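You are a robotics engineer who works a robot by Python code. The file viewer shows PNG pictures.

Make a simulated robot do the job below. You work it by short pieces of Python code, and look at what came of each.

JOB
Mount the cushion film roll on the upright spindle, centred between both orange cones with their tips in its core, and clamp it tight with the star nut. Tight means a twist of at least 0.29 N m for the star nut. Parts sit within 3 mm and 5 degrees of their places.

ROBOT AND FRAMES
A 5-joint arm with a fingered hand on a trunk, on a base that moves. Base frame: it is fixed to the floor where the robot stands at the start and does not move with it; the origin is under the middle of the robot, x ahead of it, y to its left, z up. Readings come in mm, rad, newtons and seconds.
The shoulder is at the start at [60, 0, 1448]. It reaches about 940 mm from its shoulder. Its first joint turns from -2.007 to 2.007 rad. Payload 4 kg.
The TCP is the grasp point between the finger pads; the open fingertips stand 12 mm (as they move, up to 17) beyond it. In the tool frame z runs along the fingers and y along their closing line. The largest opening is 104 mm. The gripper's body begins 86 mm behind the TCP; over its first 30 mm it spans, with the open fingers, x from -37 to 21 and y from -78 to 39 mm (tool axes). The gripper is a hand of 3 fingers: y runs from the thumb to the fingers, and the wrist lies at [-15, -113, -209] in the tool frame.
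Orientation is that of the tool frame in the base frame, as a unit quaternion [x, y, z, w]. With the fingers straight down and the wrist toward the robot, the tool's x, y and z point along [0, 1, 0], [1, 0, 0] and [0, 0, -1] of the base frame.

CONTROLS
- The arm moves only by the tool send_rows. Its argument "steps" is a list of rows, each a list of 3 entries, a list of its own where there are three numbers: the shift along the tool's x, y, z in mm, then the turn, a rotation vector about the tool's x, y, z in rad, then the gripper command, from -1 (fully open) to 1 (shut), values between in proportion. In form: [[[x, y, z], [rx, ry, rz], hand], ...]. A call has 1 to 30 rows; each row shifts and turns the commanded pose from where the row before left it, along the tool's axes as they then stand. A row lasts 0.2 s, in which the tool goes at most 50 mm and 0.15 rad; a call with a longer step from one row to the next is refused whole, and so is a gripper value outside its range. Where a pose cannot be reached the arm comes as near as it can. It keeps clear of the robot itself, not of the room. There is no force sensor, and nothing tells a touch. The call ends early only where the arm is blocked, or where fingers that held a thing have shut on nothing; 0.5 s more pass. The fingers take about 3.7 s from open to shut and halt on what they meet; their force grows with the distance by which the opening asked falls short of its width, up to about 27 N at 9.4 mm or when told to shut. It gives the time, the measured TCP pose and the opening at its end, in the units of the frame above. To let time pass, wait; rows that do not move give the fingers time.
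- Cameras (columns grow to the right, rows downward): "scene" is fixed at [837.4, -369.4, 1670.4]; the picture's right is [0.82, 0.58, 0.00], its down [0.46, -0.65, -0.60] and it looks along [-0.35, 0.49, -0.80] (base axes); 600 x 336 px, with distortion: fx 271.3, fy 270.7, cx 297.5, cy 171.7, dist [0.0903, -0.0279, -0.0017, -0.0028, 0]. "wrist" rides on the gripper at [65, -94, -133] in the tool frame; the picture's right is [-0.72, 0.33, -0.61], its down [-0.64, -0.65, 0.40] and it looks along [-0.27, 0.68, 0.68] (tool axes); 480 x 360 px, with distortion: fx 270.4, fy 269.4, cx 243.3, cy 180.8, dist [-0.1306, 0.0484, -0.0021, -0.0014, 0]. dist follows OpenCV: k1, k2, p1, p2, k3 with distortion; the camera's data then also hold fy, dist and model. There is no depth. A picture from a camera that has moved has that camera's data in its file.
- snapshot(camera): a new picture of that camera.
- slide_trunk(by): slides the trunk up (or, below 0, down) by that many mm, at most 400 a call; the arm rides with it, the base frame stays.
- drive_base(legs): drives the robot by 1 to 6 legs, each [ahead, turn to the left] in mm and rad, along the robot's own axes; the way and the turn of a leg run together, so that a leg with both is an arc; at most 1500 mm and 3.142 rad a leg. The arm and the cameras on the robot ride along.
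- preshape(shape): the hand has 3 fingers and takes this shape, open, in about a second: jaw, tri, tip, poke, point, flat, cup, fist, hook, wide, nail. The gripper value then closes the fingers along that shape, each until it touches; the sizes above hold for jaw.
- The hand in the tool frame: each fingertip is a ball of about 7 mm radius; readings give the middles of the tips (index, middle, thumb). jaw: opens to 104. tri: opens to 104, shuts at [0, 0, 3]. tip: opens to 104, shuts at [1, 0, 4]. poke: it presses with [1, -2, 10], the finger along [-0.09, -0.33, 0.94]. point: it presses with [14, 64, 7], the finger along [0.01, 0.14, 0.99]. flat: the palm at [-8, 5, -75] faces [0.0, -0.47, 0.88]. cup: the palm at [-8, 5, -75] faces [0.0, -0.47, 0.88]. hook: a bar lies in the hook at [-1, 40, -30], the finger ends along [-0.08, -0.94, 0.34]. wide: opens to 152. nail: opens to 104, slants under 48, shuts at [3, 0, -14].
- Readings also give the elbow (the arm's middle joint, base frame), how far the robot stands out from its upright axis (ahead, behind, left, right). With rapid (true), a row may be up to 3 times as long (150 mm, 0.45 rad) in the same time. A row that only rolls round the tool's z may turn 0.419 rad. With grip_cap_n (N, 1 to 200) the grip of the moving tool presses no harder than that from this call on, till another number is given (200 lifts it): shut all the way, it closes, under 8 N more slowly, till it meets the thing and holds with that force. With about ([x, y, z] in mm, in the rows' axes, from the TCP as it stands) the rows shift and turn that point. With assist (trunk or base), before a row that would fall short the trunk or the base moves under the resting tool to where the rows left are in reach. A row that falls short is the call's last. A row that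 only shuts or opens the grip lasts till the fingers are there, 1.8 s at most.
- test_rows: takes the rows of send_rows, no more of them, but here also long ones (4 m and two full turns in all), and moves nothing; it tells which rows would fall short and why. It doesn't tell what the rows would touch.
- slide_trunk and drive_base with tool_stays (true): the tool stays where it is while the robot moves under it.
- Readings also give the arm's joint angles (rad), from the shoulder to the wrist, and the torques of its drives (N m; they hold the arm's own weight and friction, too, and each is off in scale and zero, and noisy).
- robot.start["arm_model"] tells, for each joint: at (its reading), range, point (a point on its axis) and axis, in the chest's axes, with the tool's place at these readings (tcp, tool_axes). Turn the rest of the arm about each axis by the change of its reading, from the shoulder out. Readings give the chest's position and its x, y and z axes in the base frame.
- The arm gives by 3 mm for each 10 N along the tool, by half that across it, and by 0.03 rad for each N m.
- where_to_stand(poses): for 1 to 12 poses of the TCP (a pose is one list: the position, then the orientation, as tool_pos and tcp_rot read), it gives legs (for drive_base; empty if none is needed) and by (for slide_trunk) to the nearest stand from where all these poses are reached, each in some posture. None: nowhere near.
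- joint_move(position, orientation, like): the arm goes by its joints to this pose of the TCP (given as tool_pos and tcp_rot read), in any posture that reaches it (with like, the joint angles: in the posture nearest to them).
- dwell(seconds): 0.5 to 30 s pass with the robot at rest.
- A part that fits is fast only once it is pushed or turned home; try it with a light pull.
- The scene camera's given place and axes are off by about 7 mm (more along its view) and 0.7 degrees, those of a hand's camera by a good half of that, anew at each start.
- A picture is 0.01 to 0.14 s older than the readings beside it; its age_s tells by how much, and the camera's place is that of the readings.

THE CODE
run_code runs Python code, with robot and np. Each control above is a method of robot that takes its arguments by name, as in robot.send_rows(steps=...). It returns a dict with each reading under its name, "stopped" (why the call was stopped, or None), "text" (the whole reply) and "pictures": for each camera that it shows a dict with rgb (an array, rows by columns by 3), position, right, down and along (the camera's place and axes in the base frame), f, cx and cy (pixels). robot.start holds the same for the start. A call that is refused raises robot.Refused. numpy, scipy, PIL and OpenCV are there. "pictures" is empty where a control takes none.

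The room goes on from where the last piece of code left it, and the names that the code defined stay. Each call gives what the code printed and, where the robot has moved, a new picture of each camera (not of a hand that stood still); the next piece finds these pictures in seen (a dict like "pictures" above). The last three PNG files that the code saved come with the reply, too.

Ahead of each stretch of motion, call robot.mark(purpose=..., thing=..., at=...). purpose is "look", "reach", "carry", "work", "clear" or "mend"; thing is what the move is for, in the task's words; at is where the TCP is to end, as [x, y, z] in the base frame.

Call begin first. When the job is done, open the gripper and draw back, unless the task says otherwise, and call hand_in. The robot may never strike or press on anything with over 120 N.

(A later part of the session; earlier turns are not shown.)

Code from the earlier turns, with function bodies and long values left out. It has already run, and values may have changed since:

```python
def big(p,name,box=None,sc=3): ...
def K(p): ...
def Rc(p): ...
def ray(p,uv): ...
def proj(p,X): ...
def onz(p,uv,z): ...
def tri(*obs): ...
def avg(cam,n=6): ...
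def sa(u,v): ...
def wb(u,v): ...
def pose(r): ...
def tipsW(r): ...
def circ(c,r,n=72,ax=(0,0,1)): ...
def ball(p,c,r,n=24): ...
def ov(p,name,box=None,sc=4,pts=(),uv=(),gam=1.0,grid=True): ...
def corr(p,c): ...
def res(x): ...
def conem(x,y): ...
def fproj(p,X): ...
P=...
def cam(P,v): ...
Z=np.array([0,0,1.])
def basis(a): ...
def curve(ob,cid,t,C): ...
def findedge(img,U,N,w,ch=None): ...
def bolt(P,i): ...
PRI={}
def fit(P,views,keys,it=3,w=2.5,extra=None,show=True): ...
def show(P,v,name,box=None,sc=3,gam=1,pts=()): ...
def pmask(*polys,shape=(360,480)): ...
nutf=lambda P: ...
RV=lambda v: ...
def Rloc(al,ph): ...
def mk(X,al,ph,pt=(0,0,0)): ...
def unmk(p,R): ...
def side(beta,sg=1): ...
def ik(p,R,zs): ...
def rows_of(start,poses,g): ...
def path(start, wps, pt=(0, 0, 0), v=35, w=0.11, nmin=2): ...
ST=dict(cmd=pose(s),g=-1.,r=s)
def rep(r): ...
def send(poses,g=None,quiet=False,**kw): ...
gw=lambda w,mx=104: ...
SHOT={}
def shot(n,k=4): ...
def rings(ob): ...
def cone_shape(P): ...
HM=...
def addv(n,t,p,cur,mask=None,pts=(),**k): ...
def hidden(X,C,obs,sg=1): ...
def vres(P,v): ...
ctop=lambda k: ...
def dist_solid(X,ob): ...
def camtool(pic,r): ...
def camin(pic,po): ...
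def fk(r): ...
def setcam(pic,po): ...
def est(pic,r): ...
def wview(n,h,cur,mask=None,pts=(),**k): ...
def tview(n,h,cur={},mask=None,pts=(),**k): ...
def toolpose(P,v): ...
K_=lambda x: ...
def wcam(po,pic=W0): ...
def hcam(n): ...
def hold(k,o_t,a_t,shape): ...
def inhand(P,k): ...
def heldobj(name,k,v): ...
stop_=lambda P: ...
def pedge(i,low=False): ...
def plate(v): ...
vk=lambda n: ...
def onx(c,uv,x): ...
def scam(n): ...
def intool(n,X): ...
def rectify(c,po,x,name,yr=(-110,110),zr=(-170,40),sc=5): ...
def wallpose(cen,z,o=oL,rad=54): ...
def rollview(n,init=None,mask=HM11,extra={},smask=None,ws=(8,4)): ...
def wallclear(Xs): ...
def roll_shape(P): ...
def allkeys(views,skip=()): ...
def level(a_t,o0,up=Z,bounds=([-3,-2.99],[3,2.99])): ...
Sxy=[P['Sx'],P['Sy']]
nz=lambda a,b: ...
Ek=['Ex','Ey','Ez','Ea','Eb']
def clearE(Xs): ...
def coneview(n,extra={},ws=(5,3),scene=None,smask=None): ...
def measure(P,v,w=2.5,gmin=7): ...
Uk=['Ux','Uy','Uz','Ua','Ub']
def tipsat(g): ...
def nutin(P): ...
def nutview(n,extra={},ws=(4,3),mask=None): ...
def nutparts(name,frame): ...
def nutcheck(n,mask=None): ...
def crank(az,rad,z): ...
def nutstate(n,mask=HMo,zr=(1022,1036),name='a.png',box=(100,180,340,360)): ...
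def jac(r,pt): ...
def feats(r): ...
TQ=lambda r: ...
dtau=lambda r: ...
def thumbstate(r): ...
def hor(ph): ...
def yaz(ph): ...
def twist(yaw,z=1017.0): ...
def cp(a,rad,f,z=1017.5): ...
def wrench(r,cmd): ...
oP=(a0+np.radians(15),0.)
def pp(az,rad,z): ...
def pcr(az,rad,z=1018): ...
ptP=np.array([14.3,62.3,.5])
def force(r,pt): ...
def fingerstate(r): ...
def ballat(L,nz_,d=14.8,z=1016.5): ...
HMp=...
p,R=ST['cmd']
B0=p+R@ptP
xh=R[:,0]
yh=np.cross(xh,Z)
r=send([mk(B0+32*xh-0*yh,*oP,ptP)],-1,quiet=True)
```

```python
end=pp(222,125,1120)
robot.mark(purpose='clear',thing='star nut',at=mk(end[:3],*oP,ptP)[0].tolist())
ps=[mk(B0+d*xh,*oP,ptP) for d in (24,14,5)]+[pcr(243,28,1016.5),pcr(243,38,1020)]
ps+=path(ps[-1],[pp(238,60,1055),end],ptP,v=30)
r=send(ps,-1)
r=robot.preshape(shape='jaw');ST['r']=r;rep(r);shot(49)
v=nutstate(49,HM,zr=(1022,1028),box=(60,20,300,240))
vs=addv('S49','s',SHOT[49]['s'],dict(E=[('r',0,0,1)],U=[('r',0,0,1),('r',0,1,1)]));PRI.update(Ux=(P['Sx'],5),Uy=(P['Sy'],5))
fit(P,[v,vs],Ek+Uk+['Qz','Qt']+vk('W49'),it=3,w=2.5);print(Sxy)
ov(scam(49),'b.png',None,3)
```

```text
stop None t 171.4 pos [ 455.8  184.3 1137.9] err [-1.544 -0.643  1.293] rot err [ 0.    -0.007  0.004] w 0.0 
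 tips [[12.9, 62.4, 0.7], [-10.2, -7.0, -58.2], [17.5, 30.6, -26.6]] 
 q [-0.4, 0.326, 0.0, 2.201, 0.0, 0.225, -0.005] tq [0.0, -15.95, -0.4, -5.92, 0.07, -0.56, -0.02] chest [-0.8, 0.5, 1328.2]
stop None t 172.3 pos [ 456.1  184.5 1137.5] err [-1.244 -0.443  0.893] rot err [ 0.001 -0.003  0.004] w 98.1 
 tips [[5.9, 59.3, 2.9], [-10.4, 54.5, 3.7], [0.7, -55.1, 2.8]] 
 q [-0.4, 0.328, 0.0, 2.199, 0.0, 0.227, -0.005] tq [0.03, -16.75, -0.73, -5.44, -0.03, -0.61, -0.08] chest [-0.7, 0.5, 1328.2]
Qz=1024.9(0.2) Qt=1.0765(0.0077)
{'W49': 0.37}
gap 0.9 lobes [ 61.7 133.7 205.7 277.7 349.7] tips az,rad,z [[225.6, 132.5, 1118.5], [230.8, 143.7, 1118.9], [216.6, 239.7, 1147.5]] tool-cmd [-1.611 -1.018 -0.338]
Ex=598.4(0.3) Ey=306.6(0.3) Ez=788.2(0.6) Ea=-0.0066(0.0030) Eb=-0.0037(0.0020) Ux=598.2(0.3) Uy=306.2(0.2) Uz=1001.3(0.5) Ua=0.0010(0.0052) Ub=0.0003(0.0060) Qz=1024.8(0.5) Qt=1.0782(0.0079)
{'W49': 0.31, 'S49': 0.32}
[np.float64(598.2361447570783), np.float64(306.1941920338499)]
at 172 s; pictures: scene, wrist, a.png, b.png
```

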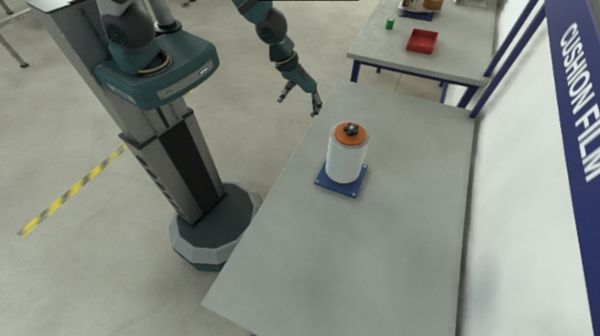

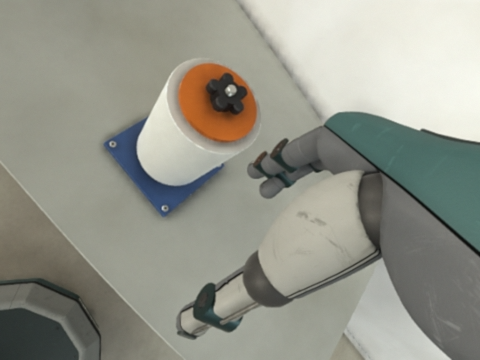

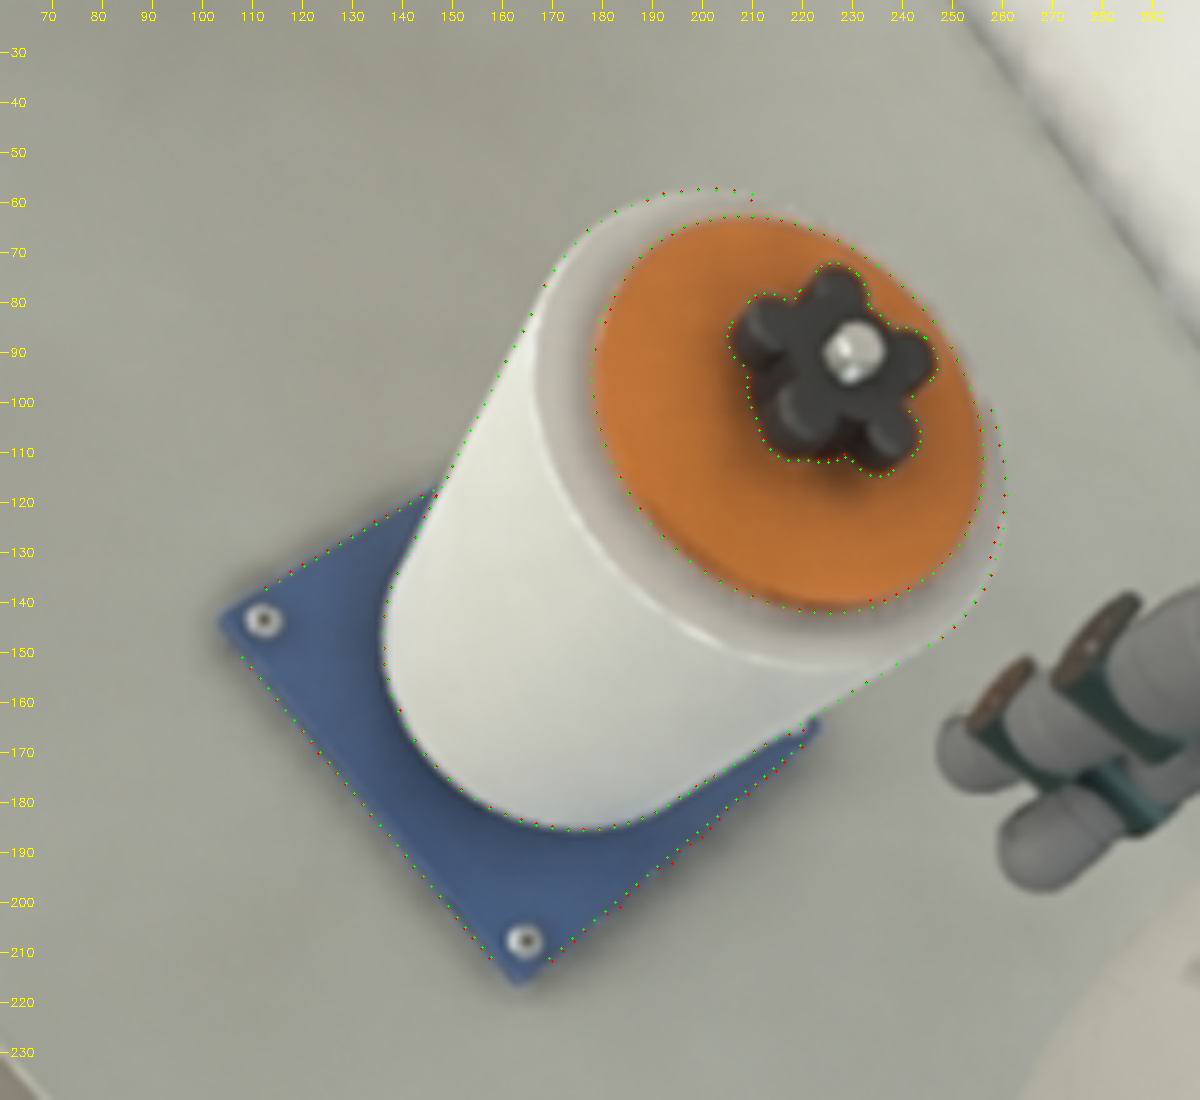

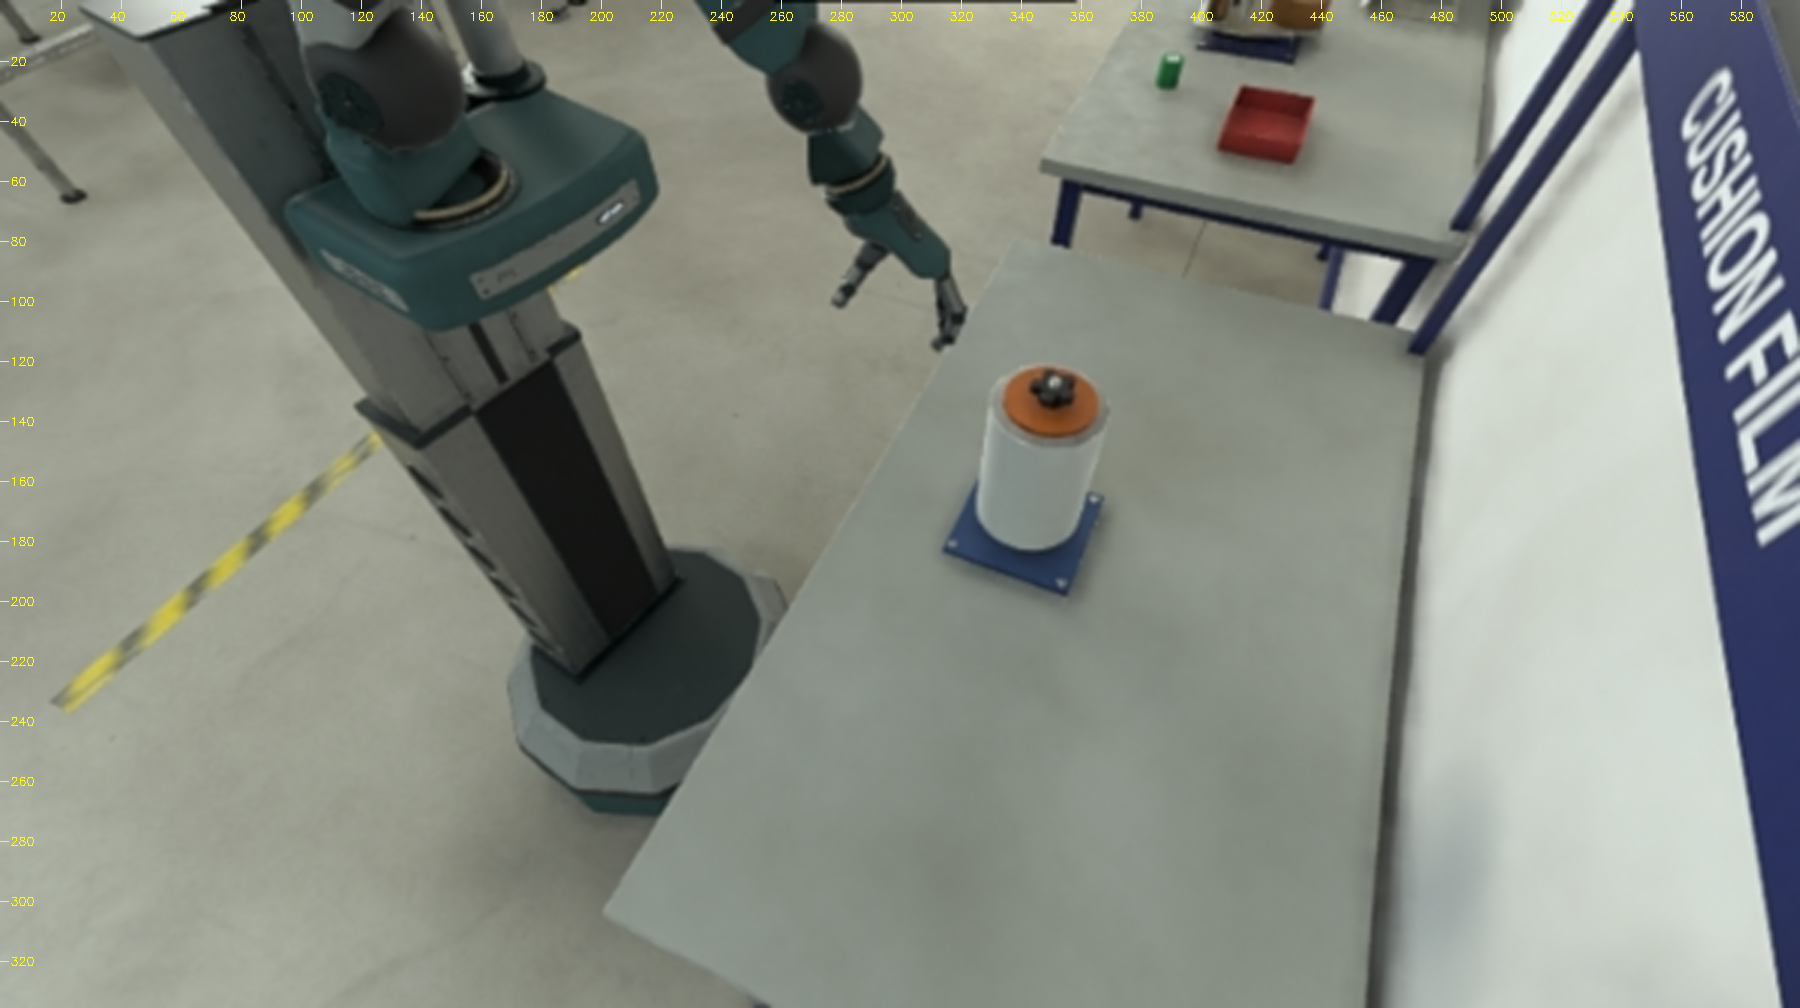

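Request:
hand_in()

```text
Handed in.
```

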